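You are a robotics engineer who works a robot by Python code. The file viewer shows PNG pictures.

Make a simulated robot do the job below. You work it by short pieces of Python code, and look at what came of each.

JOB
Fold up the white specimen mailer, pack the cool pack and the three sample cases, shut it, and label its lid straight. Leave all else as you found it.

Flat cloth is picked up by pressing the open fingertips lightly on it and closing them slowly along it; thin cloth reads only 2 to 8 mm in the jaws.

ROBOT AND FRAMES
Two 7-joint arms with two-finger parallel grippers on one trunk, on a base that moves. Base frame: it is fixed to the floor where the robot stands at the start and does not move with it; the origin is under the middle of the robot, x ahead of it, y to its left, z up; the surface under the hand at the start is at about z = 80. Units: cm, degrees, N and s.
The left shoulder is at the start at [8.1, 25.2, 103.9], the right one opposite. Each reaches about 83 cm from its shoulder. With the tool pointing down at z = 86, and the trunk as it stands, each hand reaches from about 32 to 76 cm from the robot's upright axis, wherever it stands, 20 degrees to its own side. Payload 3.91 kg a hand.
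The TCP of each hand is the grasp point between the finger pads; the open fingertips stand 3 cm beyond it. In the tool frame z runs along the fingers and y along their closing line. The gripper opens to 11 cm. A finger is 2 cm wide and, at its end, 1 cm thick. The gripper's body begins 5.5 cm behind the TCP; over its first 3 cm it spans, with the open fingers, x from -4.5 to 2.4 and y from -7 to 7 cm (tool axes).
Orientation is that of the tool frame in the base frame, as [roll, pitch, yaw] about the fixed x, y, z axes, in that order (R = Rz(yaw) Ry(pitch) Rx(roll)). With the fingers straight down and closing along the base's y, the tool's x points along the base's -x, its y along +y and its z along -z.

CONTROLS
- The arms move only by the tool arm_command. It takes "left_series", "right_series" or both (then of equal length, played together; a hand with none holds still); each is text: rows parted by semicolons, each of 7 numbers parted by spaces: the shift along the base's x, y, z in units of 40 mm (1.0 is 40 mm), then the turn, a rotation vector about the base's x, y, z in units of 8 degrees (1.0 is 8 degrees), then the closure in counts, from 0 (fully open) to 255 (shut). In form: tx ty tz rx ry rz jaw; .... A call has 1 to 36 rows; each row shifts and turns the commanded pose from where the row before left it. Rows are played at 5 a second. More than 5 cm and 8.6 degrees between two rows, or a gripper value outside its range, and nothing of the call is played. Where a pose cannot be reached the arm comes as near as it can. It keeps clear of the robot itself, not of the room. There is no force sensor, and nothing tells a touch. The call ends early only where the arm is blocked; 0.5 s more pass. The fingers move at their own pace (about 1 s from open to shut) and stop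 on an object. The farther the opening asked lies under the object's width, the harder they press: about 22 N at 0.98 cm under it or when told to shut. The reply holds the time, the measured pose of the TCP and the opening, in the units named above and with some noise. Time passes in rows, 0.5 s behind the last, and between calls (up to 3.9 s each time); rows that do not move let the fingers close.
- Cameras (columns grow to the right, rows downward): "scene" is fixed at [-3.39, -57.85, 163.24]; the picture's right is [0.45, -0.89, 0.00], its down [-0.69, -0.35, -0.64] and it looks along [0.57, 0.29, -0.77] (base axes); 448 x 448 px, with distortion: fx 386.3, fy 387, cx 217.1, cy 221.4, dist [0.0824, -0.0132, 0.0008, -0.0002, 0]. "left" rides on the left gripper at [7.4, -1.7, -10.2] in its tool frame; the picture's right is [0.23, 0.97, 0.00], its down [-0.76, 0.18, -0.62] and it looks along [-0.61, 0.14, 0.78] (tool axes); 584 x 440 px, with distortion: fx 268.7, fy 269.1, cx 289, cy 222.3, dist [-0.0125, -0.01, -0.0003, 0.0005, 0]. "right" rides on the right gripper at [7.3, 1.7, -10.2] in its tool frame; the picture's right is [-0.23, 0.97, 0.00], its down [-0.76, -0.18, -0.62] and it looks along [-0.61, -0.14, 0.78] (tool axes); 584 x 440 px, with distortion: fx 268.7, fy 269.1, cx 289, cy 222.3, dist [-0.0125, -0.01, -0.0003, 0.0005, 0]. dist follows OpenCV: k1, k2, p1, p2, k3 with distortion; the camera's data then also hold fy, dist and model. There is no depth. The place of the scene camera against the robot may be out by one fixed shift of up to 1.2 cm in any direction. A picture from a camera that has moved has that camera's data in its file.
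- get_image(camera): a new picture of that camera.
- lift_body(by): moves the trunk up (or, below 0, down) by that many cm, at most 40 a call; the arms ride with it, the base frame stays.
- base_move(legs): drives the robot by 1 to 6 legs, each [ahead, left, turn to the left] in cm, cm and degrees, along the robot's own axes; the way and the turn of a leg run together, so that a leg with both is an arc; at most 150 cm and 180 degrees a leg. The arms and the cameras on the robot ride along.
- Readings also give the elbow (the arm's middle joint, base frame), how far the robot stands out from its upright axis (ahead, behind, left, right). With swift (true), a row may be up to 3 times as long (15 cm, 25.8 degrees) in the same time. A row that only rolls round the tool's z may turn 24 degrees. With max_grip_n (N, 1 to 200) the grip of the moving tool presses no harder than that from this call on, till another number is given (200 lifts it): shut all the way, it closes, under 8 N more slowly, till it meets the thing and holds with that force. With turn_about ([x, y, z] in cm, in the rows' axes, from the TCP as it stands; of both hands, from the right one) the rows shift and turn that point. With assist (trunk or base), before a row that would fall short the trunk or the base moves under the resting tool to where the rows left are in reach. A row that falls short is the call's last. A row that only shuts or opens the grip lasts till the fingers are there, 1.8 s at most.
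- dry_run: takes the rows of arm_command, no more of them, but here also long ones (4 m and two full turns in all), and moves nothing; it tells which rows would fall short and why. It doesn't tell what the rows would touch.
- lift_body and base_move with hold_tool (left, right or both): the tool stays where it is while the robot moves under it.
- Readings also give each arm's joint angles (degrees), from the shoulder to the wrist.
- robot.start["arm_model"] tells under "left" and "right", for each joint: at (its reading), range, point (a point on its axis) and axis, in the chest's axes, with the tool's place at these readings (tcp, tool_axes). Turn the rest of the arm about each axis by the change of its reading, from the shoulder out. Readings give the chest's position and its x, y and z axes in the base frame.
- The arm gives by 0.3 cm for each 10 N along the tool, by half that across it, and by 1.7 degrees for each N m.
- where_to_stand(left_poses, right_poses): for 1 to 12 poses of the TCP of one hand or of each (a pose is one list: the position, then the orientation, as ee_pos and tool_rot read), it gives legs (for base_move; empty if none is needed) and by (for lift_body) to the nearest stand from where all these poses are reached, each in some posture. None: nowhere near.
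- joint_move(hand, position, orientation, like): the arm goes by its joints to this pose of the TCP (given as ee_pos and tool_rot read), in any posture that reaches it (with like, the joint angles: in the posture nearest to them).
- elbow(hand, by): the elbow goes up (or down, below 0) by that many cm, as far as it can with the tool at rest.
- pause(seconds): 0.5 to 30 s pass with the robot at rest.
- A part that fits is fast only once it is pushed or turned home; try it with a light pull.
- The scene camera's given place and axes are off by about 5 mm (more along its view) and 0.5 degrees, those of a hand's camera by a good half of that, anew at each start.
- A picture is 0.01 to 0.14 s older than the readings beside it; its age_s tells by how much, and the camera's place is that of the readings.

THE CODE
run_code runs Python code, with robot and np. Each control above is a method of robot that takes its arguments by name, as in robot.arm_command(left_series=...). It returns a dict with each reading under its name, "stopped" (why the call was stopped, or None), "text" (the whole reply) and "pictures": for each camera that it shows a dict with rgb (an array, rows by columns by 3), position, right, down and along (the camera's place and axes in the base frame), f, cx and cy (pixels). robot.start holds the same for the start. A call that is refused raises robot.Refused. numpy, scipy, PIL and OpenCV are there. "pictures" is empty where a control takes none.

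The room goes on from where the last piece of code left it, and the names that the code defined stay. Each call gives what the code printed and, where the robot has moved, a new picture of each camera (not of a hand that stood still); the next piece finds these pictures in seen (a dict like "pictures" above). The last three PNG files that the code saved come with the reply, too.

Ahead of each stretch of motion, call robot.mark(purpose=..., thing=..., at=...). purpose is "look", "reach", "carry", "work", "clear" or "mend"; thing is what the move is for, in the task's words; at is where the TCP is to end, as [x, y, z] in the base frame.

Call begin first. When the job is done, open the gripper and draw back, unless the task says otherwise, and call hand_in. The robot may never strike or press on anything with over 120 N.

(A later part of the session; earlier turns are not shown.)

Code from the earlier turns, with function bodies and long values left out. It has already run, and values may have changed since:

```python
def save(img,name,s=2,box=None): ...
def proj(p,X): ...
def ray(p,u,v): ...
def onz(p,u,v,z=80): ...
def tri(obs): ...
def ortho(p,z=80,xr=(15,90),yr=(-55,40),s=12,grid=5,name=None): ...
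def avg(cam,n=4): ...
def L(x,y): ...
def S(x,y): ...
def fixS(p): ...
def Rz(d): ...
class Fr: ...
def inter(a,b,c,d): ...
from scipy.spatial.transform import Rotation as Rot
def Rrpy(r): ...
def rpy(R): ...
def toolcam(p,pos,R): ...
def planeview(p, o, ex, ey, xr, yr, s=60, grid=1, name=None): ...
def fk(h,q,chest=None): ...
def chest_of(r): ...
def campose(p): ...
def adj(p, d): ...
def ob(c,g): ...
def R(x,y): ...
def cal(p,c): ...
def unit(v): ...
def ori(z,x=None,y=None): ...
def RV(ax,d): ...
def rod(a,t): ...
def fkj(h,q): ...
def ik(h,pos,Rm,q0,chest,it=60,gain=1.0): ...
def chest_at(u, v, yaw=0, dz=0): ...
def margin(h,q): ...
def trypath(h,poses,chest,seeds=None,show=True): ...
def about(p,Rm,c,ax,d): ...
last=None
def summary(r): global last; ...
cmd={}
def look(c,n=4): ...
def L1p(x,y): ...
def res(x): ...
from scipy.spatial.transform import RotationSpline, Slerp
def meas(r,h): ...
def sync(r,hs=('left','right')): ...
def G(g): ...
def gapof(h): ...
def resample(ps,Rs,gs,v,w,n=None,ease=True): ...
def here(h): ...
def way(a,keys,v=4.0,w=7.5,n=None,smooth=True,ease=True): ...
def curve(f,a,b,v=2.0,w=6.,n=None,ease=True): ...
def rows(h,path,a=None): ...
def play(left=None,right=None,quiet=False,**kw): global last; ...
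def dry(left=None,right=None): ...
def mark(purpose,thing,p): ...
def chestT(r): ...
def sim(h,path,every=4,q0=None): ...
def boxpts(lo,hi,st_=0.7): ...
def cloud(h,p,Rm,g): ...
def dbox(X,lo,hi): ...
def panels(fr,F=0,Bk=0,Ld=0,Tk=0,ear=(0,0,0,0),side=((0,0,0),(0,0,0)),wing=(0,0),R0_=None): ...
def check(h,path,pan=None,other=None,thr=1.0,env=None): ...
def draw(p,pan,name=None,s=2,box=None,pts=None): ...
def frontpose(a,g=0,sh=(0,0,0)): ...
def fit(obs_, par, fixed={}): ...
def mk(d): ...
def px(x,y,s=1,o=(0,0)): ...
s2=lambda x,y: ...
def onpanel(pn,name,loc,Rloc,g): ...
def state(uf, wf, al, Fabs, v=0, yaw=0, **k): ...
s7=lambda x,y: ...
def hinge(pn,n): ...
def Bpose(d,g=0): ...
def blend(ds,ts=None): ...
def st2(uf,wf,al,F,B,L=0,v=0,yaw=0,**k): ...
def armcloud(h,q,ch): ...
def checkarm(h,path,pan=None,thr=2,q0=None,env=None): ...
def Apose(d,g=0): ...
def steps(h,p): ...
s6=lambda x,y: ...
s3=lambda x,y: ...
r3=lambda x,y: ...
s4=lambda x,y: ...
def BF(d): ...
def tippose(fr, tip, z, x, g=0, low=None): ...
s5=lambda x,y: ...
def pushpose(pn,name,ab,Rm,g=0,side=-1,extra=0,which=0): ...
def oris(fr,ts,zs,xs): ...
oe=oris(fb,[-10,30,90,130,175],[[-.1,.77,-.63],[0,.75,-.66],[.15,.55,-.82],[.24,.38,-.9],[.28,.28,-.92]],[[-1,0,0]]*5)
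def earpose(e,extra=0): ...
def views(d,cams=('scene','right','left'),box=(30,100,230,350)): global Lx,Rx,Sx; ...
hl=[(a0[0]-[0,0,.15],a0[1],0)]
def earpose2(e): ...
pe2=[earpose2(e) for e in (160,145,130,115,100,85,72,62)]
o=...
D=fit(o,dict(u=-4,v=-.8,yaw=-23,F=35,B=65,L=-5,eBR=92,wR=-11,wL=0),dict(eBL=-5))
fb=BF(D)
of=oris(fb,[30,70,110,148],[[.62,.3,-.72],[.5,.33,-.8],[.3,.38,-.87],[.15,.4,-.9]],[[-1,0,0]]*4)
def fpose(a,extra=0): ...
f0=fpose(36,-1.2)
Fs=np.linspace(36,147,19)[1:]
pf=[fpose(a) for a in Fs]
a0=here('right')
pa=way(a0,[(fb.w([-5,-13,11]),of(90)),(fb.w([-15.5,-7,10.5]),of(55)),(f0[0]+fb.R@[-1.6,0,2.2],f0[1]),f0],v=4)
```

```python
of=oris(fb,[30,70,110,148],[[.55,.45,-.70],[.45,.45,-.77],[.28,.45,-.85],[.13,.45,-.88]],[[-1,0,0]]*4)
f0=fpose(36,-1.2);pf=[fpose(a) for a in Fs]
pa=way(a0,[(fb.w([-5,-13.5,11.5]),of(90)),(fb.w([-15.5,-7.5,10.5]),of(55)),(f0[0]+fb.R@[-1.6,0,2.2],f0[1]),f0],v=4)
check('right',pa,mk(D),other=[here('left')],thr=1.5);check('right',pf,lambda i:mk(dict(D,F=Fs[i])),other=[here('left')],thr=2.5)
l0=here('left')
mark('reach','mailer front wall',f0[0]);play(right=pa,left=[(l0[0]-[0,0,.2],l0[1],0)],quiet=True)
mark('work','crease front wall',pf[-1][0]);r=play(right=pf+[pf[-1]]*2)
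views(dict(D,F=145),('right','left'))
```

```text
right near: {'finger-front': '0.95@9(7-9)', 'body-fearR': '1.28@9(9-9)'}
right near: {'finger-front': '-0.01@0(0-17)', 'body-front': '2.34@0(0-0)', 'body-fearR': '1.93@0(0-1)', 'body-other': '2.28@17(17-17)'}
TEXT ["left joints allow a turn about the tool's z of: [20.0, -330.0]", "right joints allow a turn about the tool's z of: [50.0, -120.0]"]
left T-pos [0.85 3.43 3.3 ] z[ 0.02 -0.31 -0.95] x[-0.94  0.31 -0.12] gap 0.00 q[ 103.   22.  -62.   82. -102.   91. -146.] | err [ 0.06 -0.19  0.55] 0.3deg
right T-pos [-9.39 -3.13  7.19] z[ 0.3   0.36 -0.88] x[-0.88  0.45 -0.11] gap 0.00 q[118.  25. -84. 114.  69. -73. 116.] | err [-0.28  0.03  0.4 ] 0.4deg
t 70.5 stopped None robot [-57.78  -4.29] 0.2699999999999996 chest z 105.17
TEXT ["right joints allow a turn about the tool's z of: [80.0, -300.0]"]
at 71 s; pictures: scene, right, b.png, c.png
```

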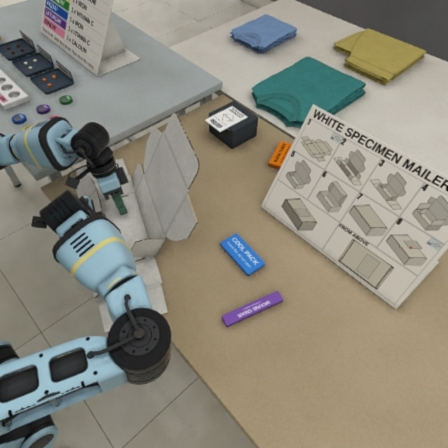

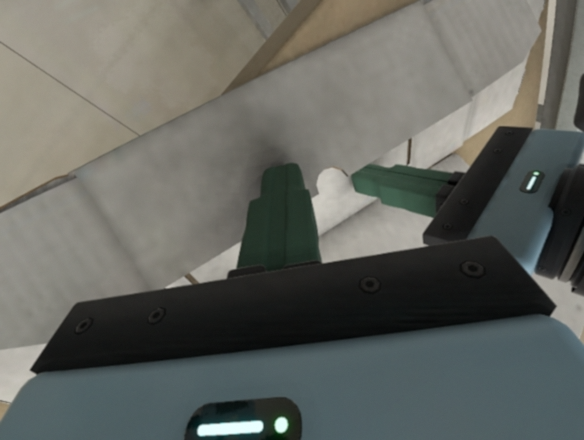

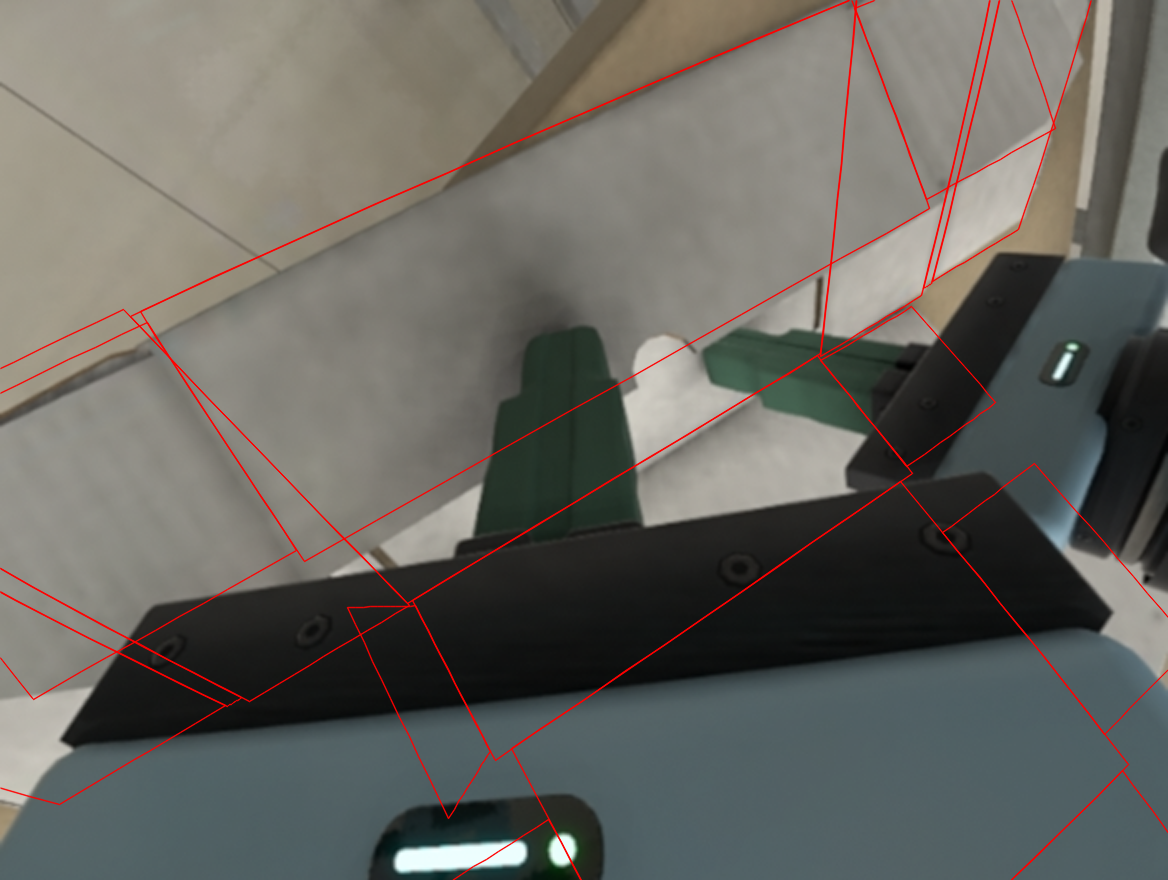

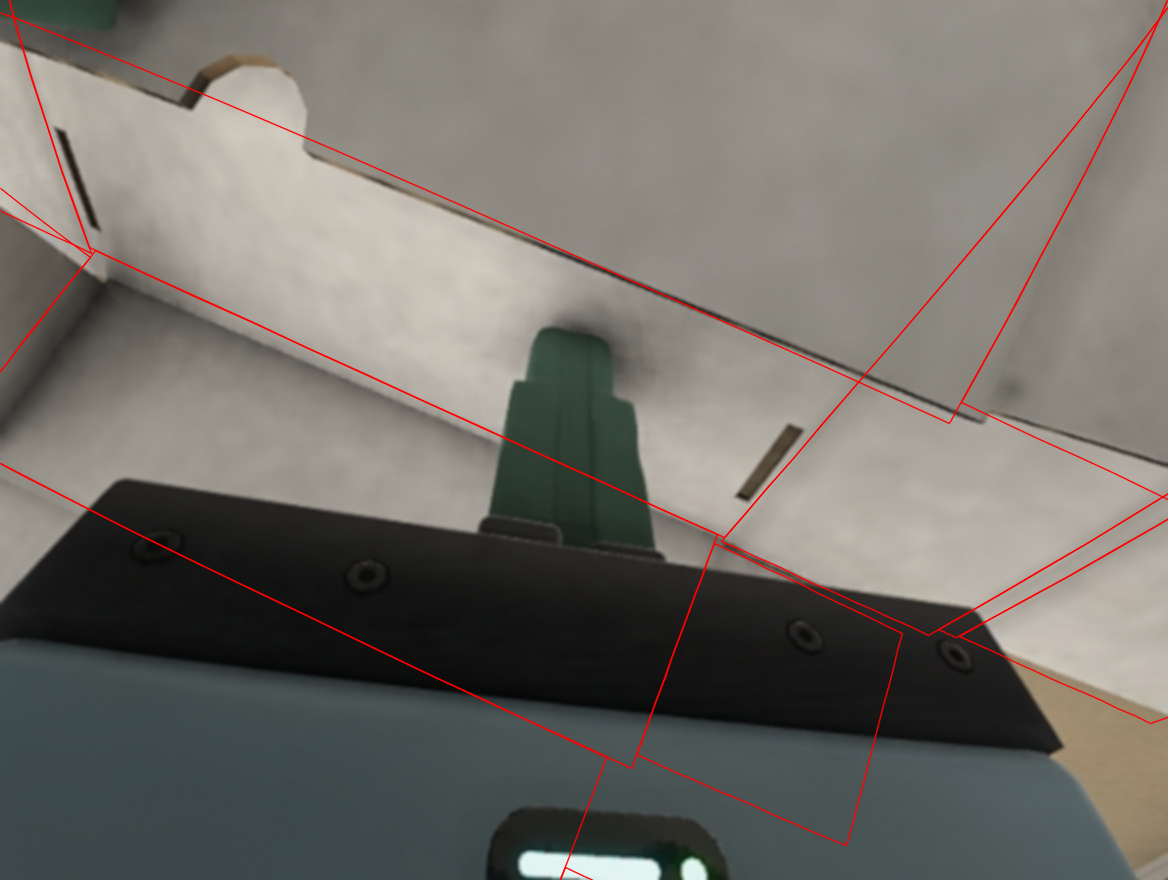

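```python
o=[(Lx,s2(796,428),'floor',(2.5,11.42,.1)),(Lx,s2(743,498),'floor',(5.6,11.42,.1)),(Lx,s2(60,130),'floor',(2.5,-11.42,.1)),(Lx,s2(96,229),'floor',(5.6,-11.42,.1)),(Lx,s2(186,104),'front',(-7.45,-1.05)),(Lx,s2(311,153),'front',(-7.45,1.05)),(Lx,s2(985,421),'front',(-7.45,11.9)),
(Rx,s2(820,279),'floor',(2.5,11.42,.1)),(Rx,s2(817,327),'floor',(5.6,11.42,.1)),(Rx,s2(697,351),'front',(-7.45,1.05)),(Rx,s2(632,387),'front',(-7.45,-1.05)),(Rx,s2(152,351),'front',(-.2,-11.85,-.1)),(Rx,s2(1082,62),'fearL',(-5.7,7.25))]
d9=fit(o,dict(u=-4,v=-.8,yaw=-21,F=140,eFL=-10))
```

```text
{'u': -3.9, 'v': -0.92, 'yaw': -21.4, 'F': 139.45, 'eFL': -6.94} res [-0.1 -1.1 -0.4 -0.2  0.3 -0.6  0.1 -0.9  0.5  0.9 -4.  -1.4 -0.5  0.8  1.4 -3.9  1.1 -0.7 -0.4  0.3  4.1 -0.6  1.5  0.4 -0.1 -0.2]
at 71 s; pictures: none, as the robot has not moved
```

```python
D.update(u=d9['u'],v=d9['v'],yaw=d9['yaw']);fb=BF(D)
oe=oris(fb,[-10,60,120,175],[[.42,.42,-.8],[.3,.42,-.86],[.17,.35,-.92],[.08,.3,-.95]],[[-1,0,0]]*4)
def earposeF(e,extra=0,F=None): return pushpose(mk(dict(D,eFR=e,F=F or np.interp(e,[0,60,120,175],[69,74,70,66]))),'fearR',(-np.interp(e,[0,110],[3.2,1.8]),-5.6),oe(e),extra=extra)
back=[fpose(a) for a in (135,122,109,96,83,72)]
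e0=earposeF(-5,-1.5)
pa=back+way(back[-1],[(back[-1][0]+fb.R@[-2.2,-3,-.5],),e0],v=3.5)
check('right',pa[5:],mk(dict(D,F=69)),thr=1.5);print(steps('right',pa))
mark('reach','right front ear',e0[0]);r=play(right=pa)
views(dict(D,F=69),('scene','right'))
```

```text
right near: {'finger-front': '-0.09@0(0-1)'}
(np.float64(3.1370191786251826), np.float64(3.5140187497247806))
left T-pos [0.87 3.42 3.29] z[ 0.01 -0.31 -0.95] x[-0.94  0.31 -0.11] gap 0.00 q[ 103.   22.  -62.   83. -102.   91. -145.] | err [ 0.09 -0.19  0.54] 0.4deg
right T-pos [-21.66  -6.42   6.37] z[ 0.57  0.24 -0.79] x[-0.75  0.54 -0.38] gap 0.00 q[121.  20. -94. 144.  47. -96. 152.] | err [0.99 6.92 1.99] 2.5deg
t 73.3 stopped None robot [-57.77  -4.29] 0.2699999999999996 chest z 104.79
TEXT ['right hand out of reach, approached as far as the arm can: row 10 (row 10: joint 4 at its end (1 is at the shoulder); short by 2.6 cm and 1.0 degrees)', "right joints allow a turn about the tool's z of: [40.0, -190.0]"]
at 73 s; pictures: scene, right, a.png, b.png
```

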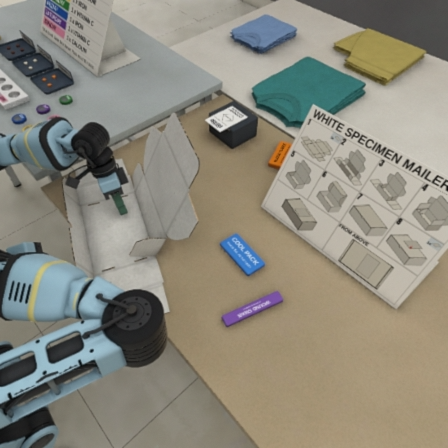

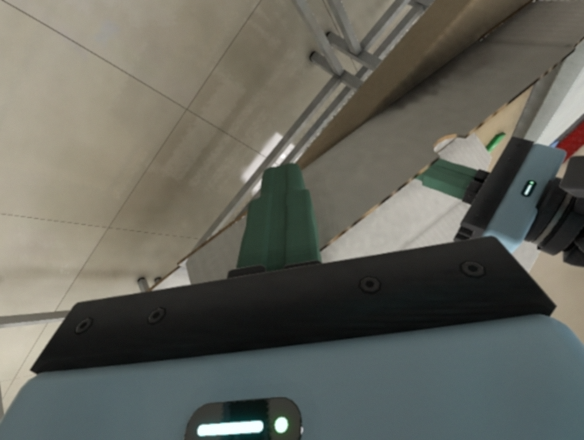

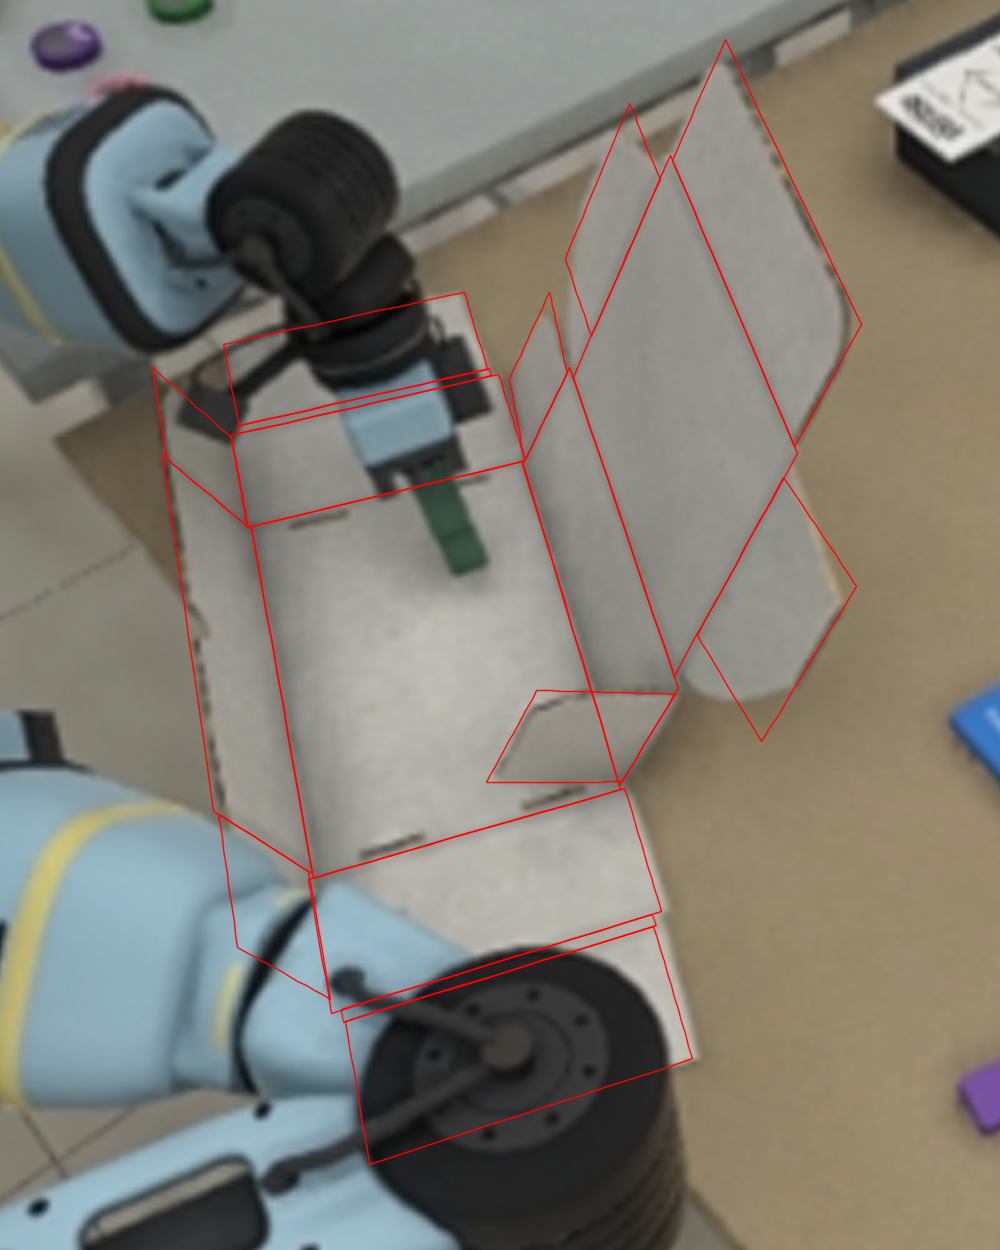

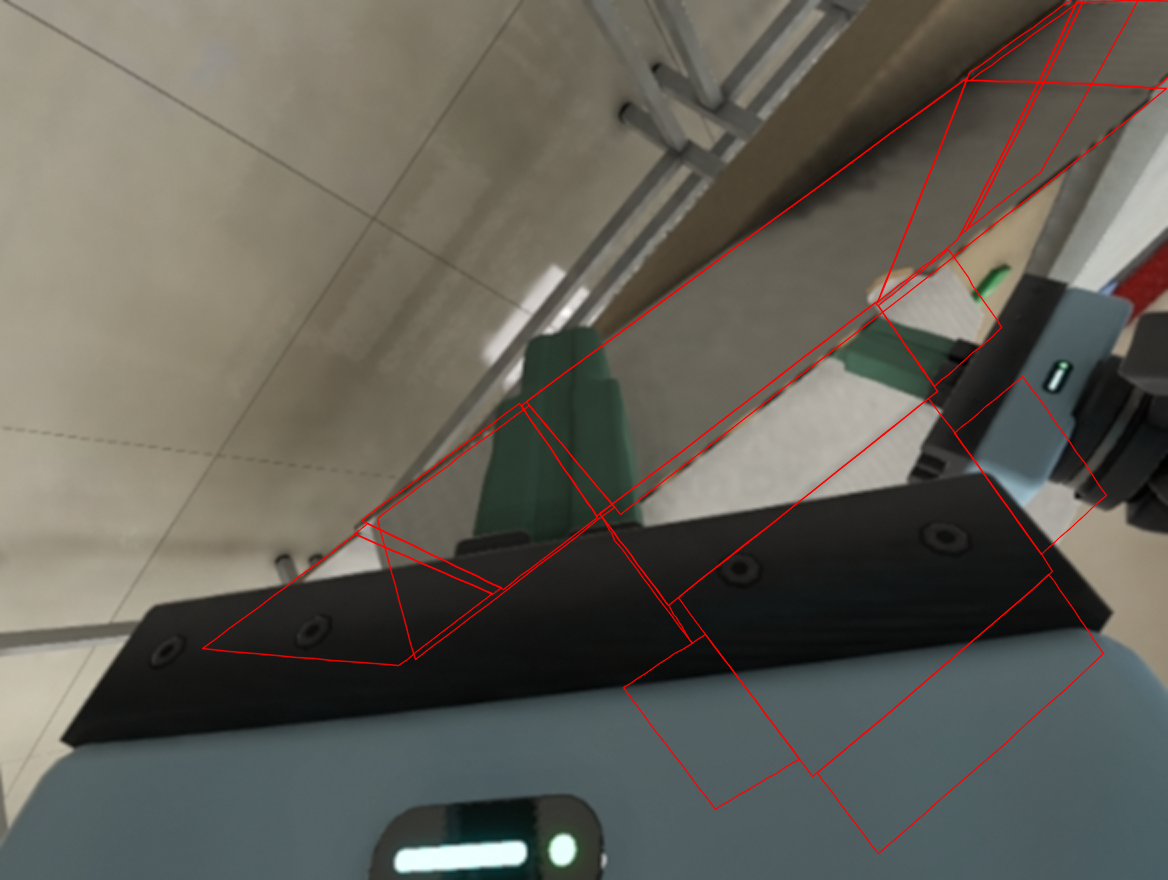

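```python
sync(last,['right'])
_play=play
def okdry(left=None,right=None):
    ps={h:list(p) for h,p in(('left',left),('right',right)) if p}
    n=max(len(p) for p in ps.values())
    for p in ps.values(): p+= [p[-1]]*(n-len(p))
    idx=np.unique(np.linspace(0,n-1,min(n,36)).round().astype(int))
    t=robot.dry_run(**{h+'_series':rows(h,[p[i] for i in idx]) for h,p in ps.items()})['text']
    if 'every row' not in t: raise RuntimeError('DRY: '+t)
def play(left=None,right=None,quiet=False,**kw):
    okdry(left,right)
    r=_play(left,right,quiet,**kw)
    if 'out of reach' in r['text']:
        sync(r,[h for h in('left','right') if h+' hand out of reach' in r['text']]);raise RuntimeError('fell short')
    return r
D['F']=70
oe=oris(fb,[-10,60,120,175],[[.12,.15,-.98],[.12,.22,-.97],[.1,.28,-.95],[.06,.3,-.95]],[[-1,0,0]]*4)
def earposeF(e,extra=0,F=None): return pushpose(mk(dict(D,eFR=e,F=F or np.interp(e,[0,60,120,175],[72,76,70,66]))),'fearR',(-np.interp(e,[0,110],[3.6,1.8]),-5.4),oe(e),extra=extra)
e0=earposeF(-5,-1.2,70)
a0=here('right')
pa=way(a0,[(a0[0]*.6+e0[0]*.4+[-.3,0,0],Slerp([0,1],Rot.from_matrix([a0[1],e0[1]]))(.6).as_matrix()),e0],v=3,w=6)
es=np.linspace(-5,168,21)[1:];pe=[earposeF(e) for e in es]
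check('right',pa,mk(D),thr=1.5);check('right',pe,lambda i:mk(dict(D,eFR=es[i],F=np.interp(es[i],[0,60,120,175],[72,76,70,66]))),other=[here('left')],thr=1.5)
sim('right',pa+pe,4);dry(right=pa+pe);print(steps('right',pa+pe))
print(np.array([fb.l(k[0]+3*k[1][:,2]) for k in [e0]+pe[::2]]))
```

```text
right near: {}
right near: {'finger-fearR': '-0.00@10(0-19)', 'finger-front': '1.04@19(19-19)'}
   0 [121.  21. -92. 144.  51. -96. 150.] e0.0 elbow [-18. -38.  22.]
   4 [122.  31. -88. 138.  76. -89. 130.] e0.0 elbow [-20. -44.  23.]
   8 [124.  39. -88. 134.  81. -86. 118.] e0.0 elbow [-22. -48.  24.]
   12 [124.  40. -88. 128.  81. -83. 111.] e0.0 elbow [-22. -48.  24.]
   16 [123.  36. -87. 121.  80. -80. 109.] e0.0 elbow [-21. -46.  24.]
   20 [122.  32. -87. 118.  80. -79. 109.] e0.0 elbow [-20. -44.  23.]
   24 [121.  27. -87. 116.  79. -78. 112.] e0.0 elbow [-19. -42.  23.]
   25 [121.  26. -87. 117.  78. -78. 114.] e0.0 elbow [-18. -41.  22.]
right min margin 0 max err 0.00
26 rows: every row is in reach
(np.float64(2.365675142828972), np.float64(5.527939591375696))
[[-12.32 -16.9    2.21]
 [-10.13 -17.31   3.01]
 [ -8.42 -17.54   3.25]
 [ -6.54 -17.16   3.48]
 [ -4.81 -16.15   3.59]
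 [ -3.63 -14.65   3.68]
 [ -3.06 -12.88   3.71]
 [ -2.94 -11.43   3.63]
 [ -3.32  -9.88   3.61]
 [ -4.17  -8.39   3.39]
 [ -5.49  -7.18   2.94]]
at 73 s; pictures: scene
```

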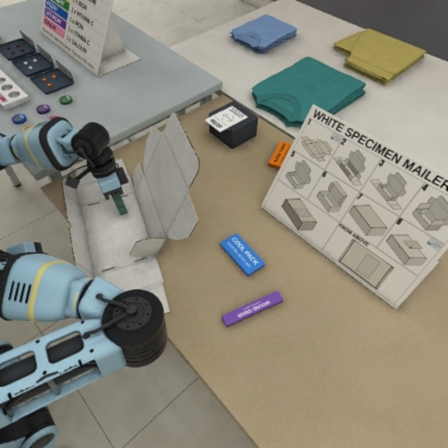

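```python
mark('reach','right front ear',e0[0]);r=play(right=pa)
err=meas(r,'right')[0]-cmd['right'][0]
assert np.linalg.norm(err)<.5
mark('work','fold right front ear',pe[-1][0]);r=play(right=pe+[pe[-1]]*2)
views(dict(D,F=66,eFR=168),('right','left'))
```

```text
left T-pos [0.86 3.42 3.29] z[ 0.01 -0.31 -0.95] x[-0.94  0.31 -0.11] gap 0.00 q[ 104.   22.  -62.   83. -102.   91. -145.] | err [ 0.08 -0.19  0.54] 0.4deg
right T-pos [-21.76 -12.45   5.01] z[ 0.17  0.1  -0.98] x[-0.92  0.38 -0.12] gap 0.00 q[122.  33. -88. 137.  79. -89. 127.] | err [ 0.27  0.01 -0.15] 0.1deg
t 75.0 stopped None robot [-57.77  -4.29] 0.2699999999999996 chest z 104.73
TEXT ["right joints allow a turn about the tool's z of: [50.0, -300.0]"]
left T-pos [0.88 3.41 3.29] z[ 0.01 -0.31 -0.95] x[-0.94  0.31 -0.11] gap 0.00 q[ 103.   22.  -62.   83. -102.   91. -146.] | err [ 0.09 -0.21  0.54] 0.4deg
right T-pos [-12.7   -5.9    5.57] z[ 0.17  0.25 -0.95] x[-0.92  0.38 -0.06] gap 0.00 q[119.  26. -85. 116.  77. -80. 113.] | err [ 0.02 -0.23  0.08] 0.2deg
t 79.5 stopped None robot [-57.77  -4.29] 0.2699999999999996 chest z 104.9
TEXT ["right joints allow a turn about the tool's z of: [60.0, -280.0]"]
at 80 s; pictures: scene, right, b.png, c.png
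```

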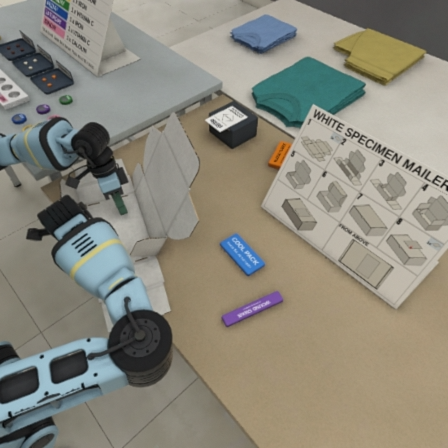

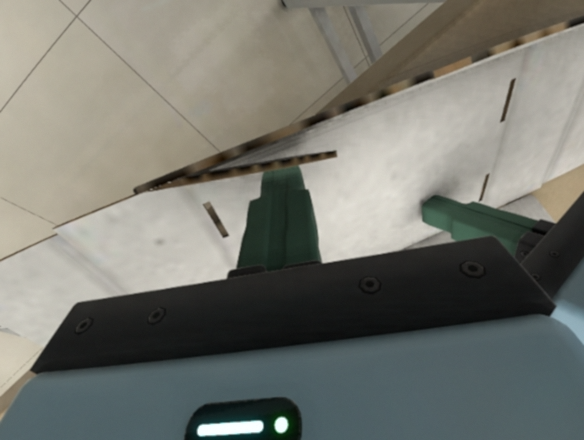

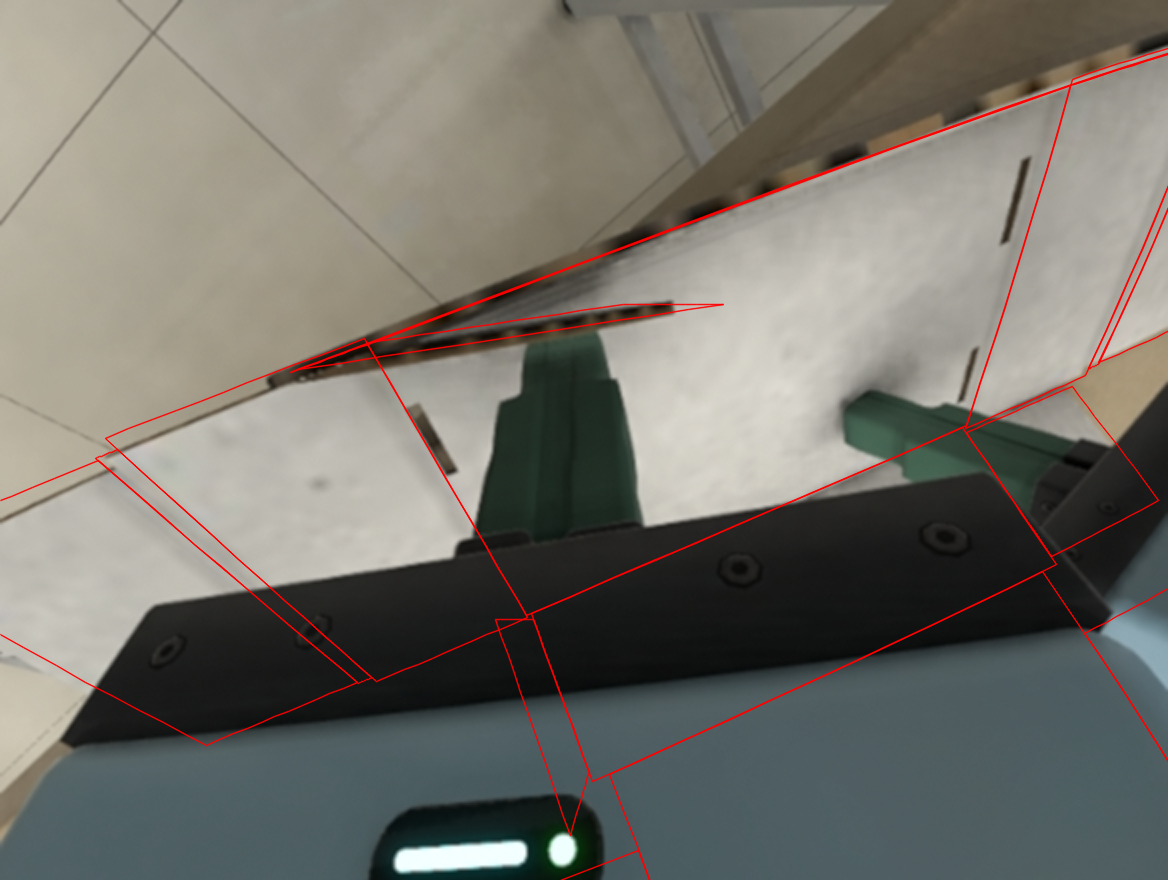

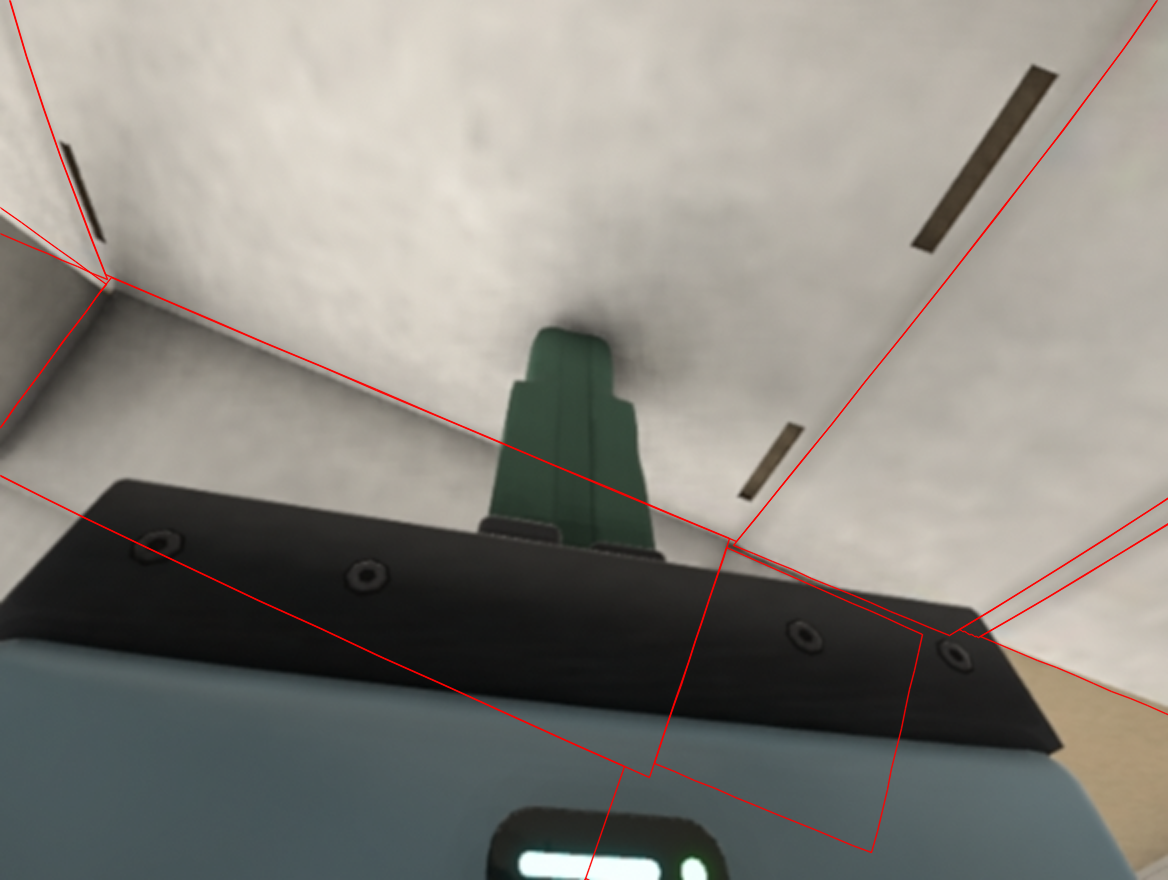

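```python
cmd['right']=(cmd['right'][0]+[.1,-.05,-.05],cmd['right'][1])
def earposeF2(e): return pushpose(mk(dict(D,eFR=e,F=66)),'fearR',(-2.2,-5.4),oe(max(e,120)))
pe2=[earposeF2(e) for e in (155,140,125,110,95,80,68)]
up=tippose(fb,[-1.5,-15.2,10.5],[.15,.2,-.97],[-1,0,0])
pe2+=way(pe2[-1],[(pe2[-1][0]+fb.R@[.5,-1,3],),up],v=3)
check('right',pe2[6:],mk(dict(D,F=66,eFR=84)),thr=1.5)
mark('clear','right front ear',up[0]);r=play(right=pe2)
views(dict(D,F=65,eFR=84),('scene','right'))
```

```text
right near: {}
left T-pos [0.87 3.41 3.29] z[ 0.01 -0.31 -0.95] x[-0.94  0.31 -0.11] gap 0.00 q[ 103.   22.  -62.   82. -102.   91. -146.] | err [ 0.08 -0.2   0.54] 0.4deg
right T-pos [-11.57 -15.11  13.36] z[ 0.21  0.13 -0.97] x[-0.91  0.39 -0.15] gap 0.00 q[128.  38. -81. 120.  88. -90. 105.] | err [-0.1  -0.19 -0.05] 0.3deg
t 82.8 stopped None robot [-57.77  -4.29] 0.2699999999999996 chest z 105.16
TEXT ["right joints allow a turn about the tool's z of: [60.0, -270.0]"]
at 83 s; pictures: scene, right, a.png, b.png
```

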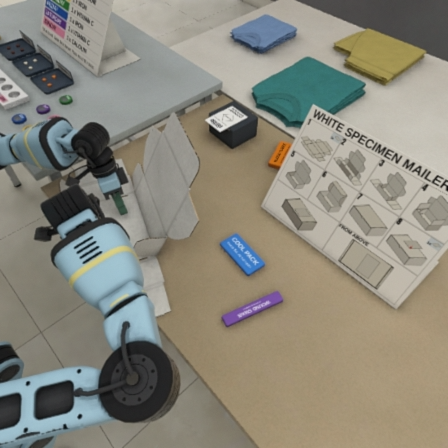

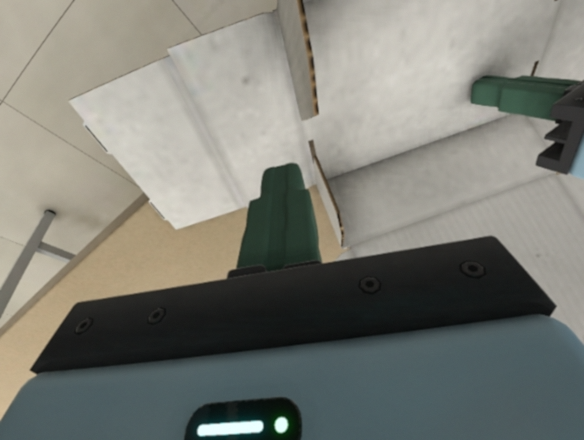

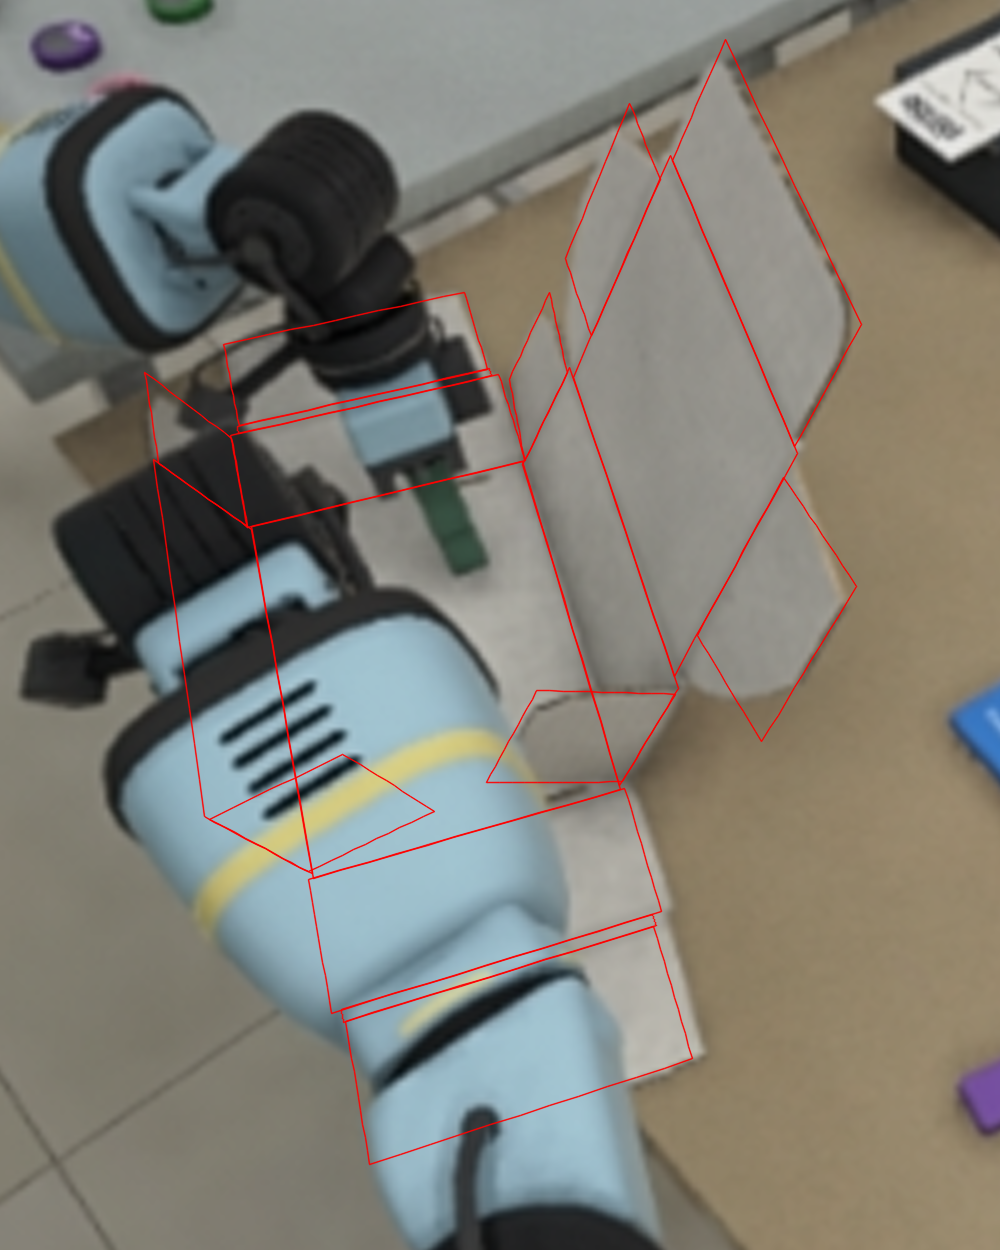

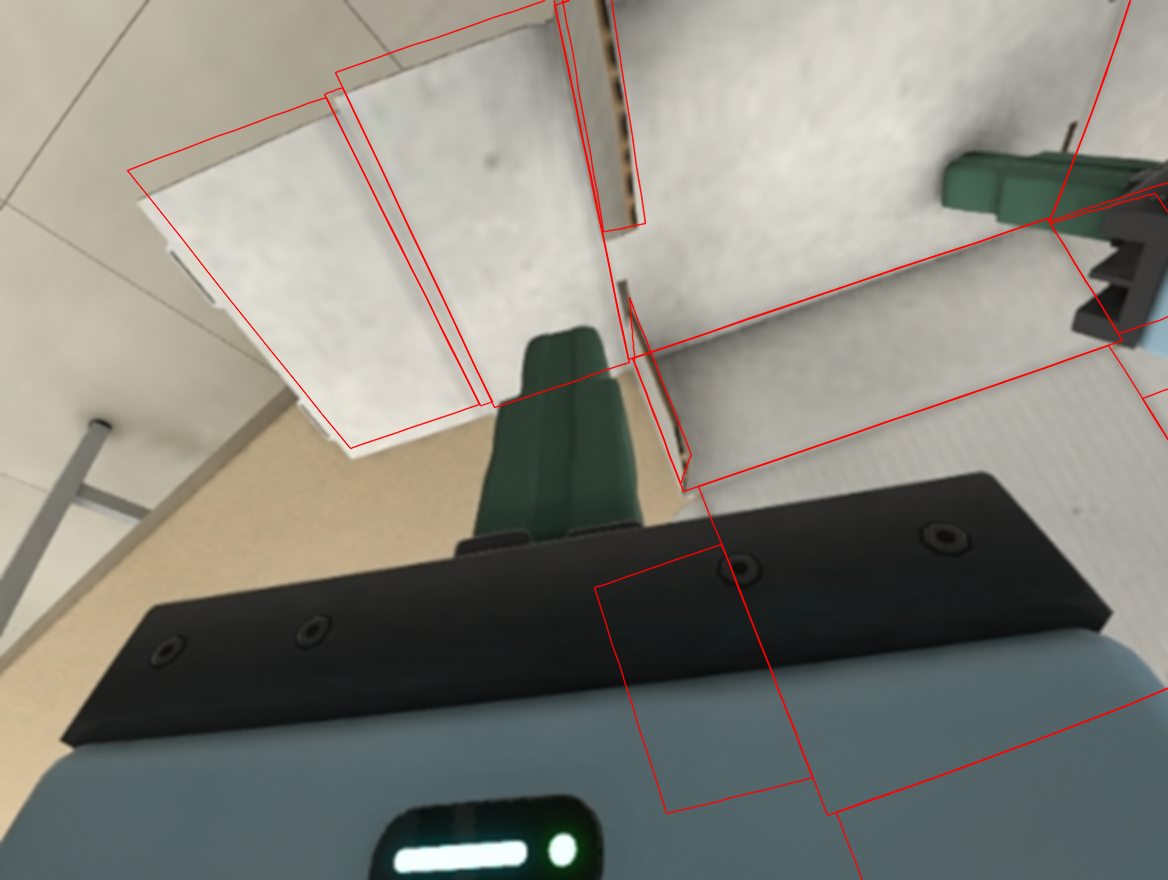

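```python
Lx=look('left')
o=[(Rx,s2(136,202),'innerR',(-7.11,-7.2)),(Rx,s2(353,459),'innerR',(7.11,-7.2)),(Rx,s2(335,96),'outerR',(-7.8,-7.55)),(Rx,s2(1075,123),'floor',(2.5,11.42,.1)),(Rx,s2(633,227),'fearR',(-5.7,-7.25)),(Rx,s2(604,238),'fearR',(-.3,-7.25)),(Rx,s2(622,281),'bearR',(.3,-7.25)),(Rx,s2(695,493),'lid',(.3,-11.1)),(Rx,s2(1104,348),'lid',(.3,11.1)),
(Lx,s2(1045,70),'floor',(-5.6,11.42,.1)),(Lx,s2(922,249),'floor',(-2.5,11.42,.1)),(Lx,s2(745,497),'floor',(5.6,11.42,.1)),(Lx,s2(65,143),'floor',(2.5,-11.42,.1)),(Lx,s2(102,241),'floor',(5.6,-11.42,.1)),
(Sx,s5(706,1053),'innerR',(7.11,-7.2)),(Sx,s5(530,712),'bearR',(5.7,-7.25)),(Sx,s5(842,600),'wingR',(12.2,-6.7)),(Sx,s5(622,135),'wingL',(12.2,6.7)),(Sx,s5(680,683),'lid',(.3,-11.1))]
D=fit(o,dict(u=-4,v=-.9,yaw=-20,F=65,B=60,L=2,eBR=87,eFR=83,wR=-12),dict(eBL=-5,eFL=-5));draw(Rx,mk(D),'a.png');fb=BF(D)
pn=mk(D)
for n,ab in(('fearR',(-6.85,-5)),('fearR',(-5.7,-7.25)),('bearR',(6.85,-5)),('bearR',(5.7,-7.25))): print(n,fb.l(pn[n][1]+pn[n][0]@[*ab,0]))
```

```text
{'eBL': -5.0, 'eFL': -5.0, 'u': -3.77, 'v': -1.15, 'yaw': -20.37, 'F': 61.33, 'B': 62.47, 'L': -3.78, 'eBR': 86.49, 'eFR': 85.13, 'wR': -3.25} res [ 1.8 -3.2  1.1 -2.1  0.3 -1.2  1.3 -1.  -0.4  0.   1.   1.9  0.5 10.1  2.7  1.2  7.4 -0.4 -1.3  0.1 -0.4 -1.3 -0.7  0.6 -0.7  0.3 -1.  -0.6 -0.4  0.3 -0.3
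  0.4 -0.   0.5  0.3 -2.3 -0.2 -2.5]
fearR [ -6.52 -12.22   8.5 ]
fearR [ -4.   -12.42   8.57]
bearR [  6.34 -12.11   8.48]
bearR [  3.82 -12.24   8.5 ]
at 83 s; pictures: a.png
```

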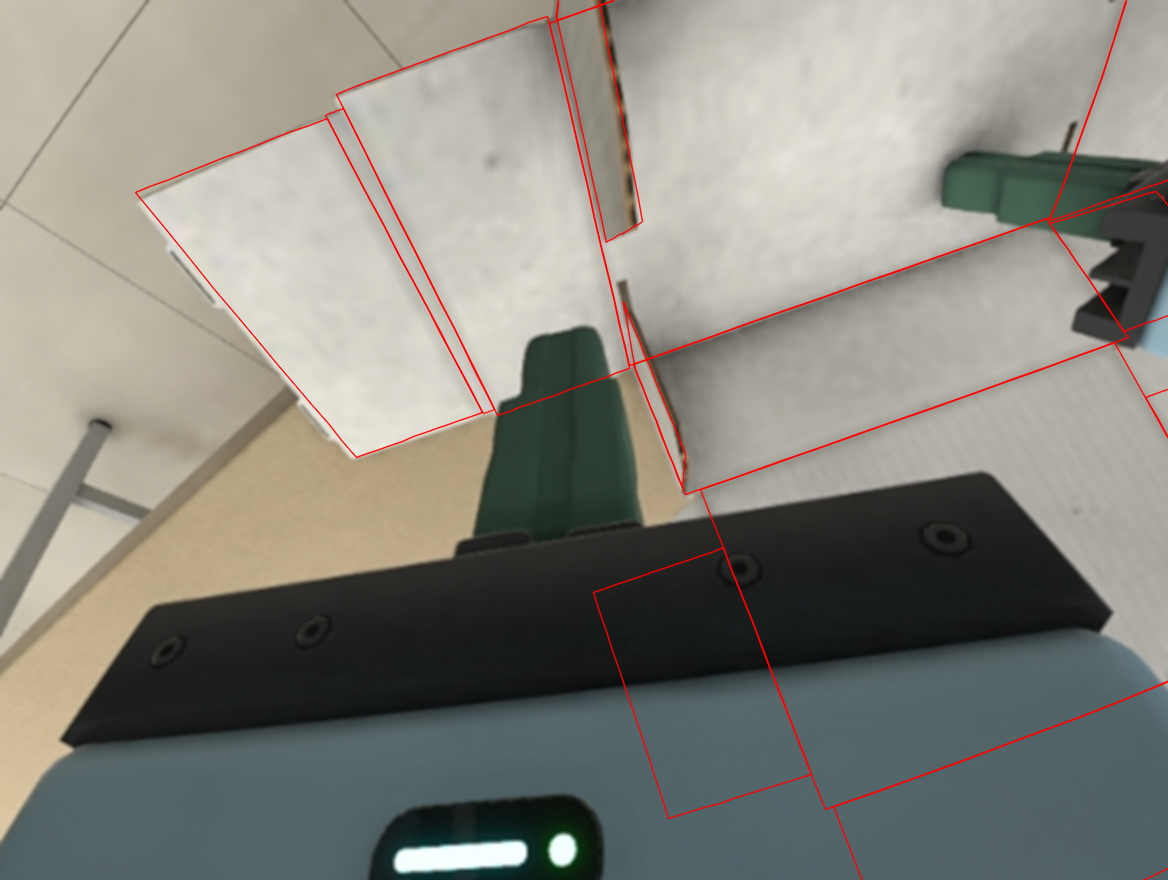

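```python
def eartop(n,d,dz=0):
    pn=mk(d);ab=(-6.85,-5) if n[0]=='f' else (6.85,-5)
    if n[-1]=='L': ab=(ab[0],5)
    return fb.l(pn[n][1]+pn[n][0]@[*ab,0])+[0,0,dz]
zv=[0.02,0.03,-1];xv=[-1,0,0]
def tp(q): return tippose(fb,q,zv,xv)
qb=[eartop('bearR',dict(D,B=b),-.1) for b in (63,70,77,84)];qf=[eartop('fearR',dict(D,F=b),-.1) for b in (62,69,76,83)]
qb=[q+[-.3,0,0] for q in qb];qf=[q+[.3,0,0] for q in qf]
p1=way(here('right'),[tp(qb[0]+[-.5,0,1.6]),tp(qb[0]+[0,0,.3])],v=3)+[tp(q) for q in qb]+[tp(qb[2]+[0,0,.2]),tp(qb[1]+[0,0,1.2])]
p2=way(p1[-1],[tp(qf[0]+[2,0,1.5]),tp(qf[0]+[0,0,.5])],v=3.5)+[tp(q) for q in qf]+[tp(qf[2]+[0,0,.2]),tp(qf[1]+[0,-.3,1.5])]
check('right',p1+p2,mk(dict(D,B=84,L=0)),other=[here('left')],thr=1.5);sim('right',p1+p2,0);print(steps('right',p1+p2))
mark('work','press right back ear down',tp(qb[-1])[0]);r=play(right=p1,quiet=True)
mark('work','press right front ear down',tp(qf[-1])[0]);r=play(right=p2)
views(dict(D,F=70,B=72),('scene','right'))
```

```text
right near: {'body-lid': '-0.10@3(3-10)', 'body-tuck': '-0.06@4(3-10)', 'body-wingR': '-0.10@3(3-10)', 'wrist-tuck': '0.45@5(3-10)', 'finger-lid': '1.41@5(4-5)', 'finger-bearR': '-0.09@8(4-9)', 'finger-fearR': '-0.09@16(13-21)'}
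right min margin 20 max err 0.00
(np.float64(2.8415123744587887), np.float64(5.000980603546318))
TEXT ["right joints allow a turn about the tool's z of: [80.0, -250.0]"]
left T-pos [0.85 3.42 3.29] z[ 0.01 -0.31 -0.95] x[-0.94  0.31 -0.11] gap 0.00 q[ 103.   22.  -62.   82. -102.   91. -146.] | err [ 0.07 -0.2   0.54] 0.4deg
right T-pos [-13.04 -11.16  12.68] z[ 0.03  0.02 -1.  ] x[-0.94  0.35 -0.02] gap 0.00 q[129.  27. -83. 111.  97. -96. 106.] | err [-0.04  0.02  0.  ] 0.4deg
t 88.1 stopped None robot [-57.78  -4.29] 0.2699999999999996 chest z 105.15
TEXT ["right joints allow a turn about the tool's z of: [70.0, -270.0]"]
at 88 s; pictures: scene, right, a.png, b.png
```

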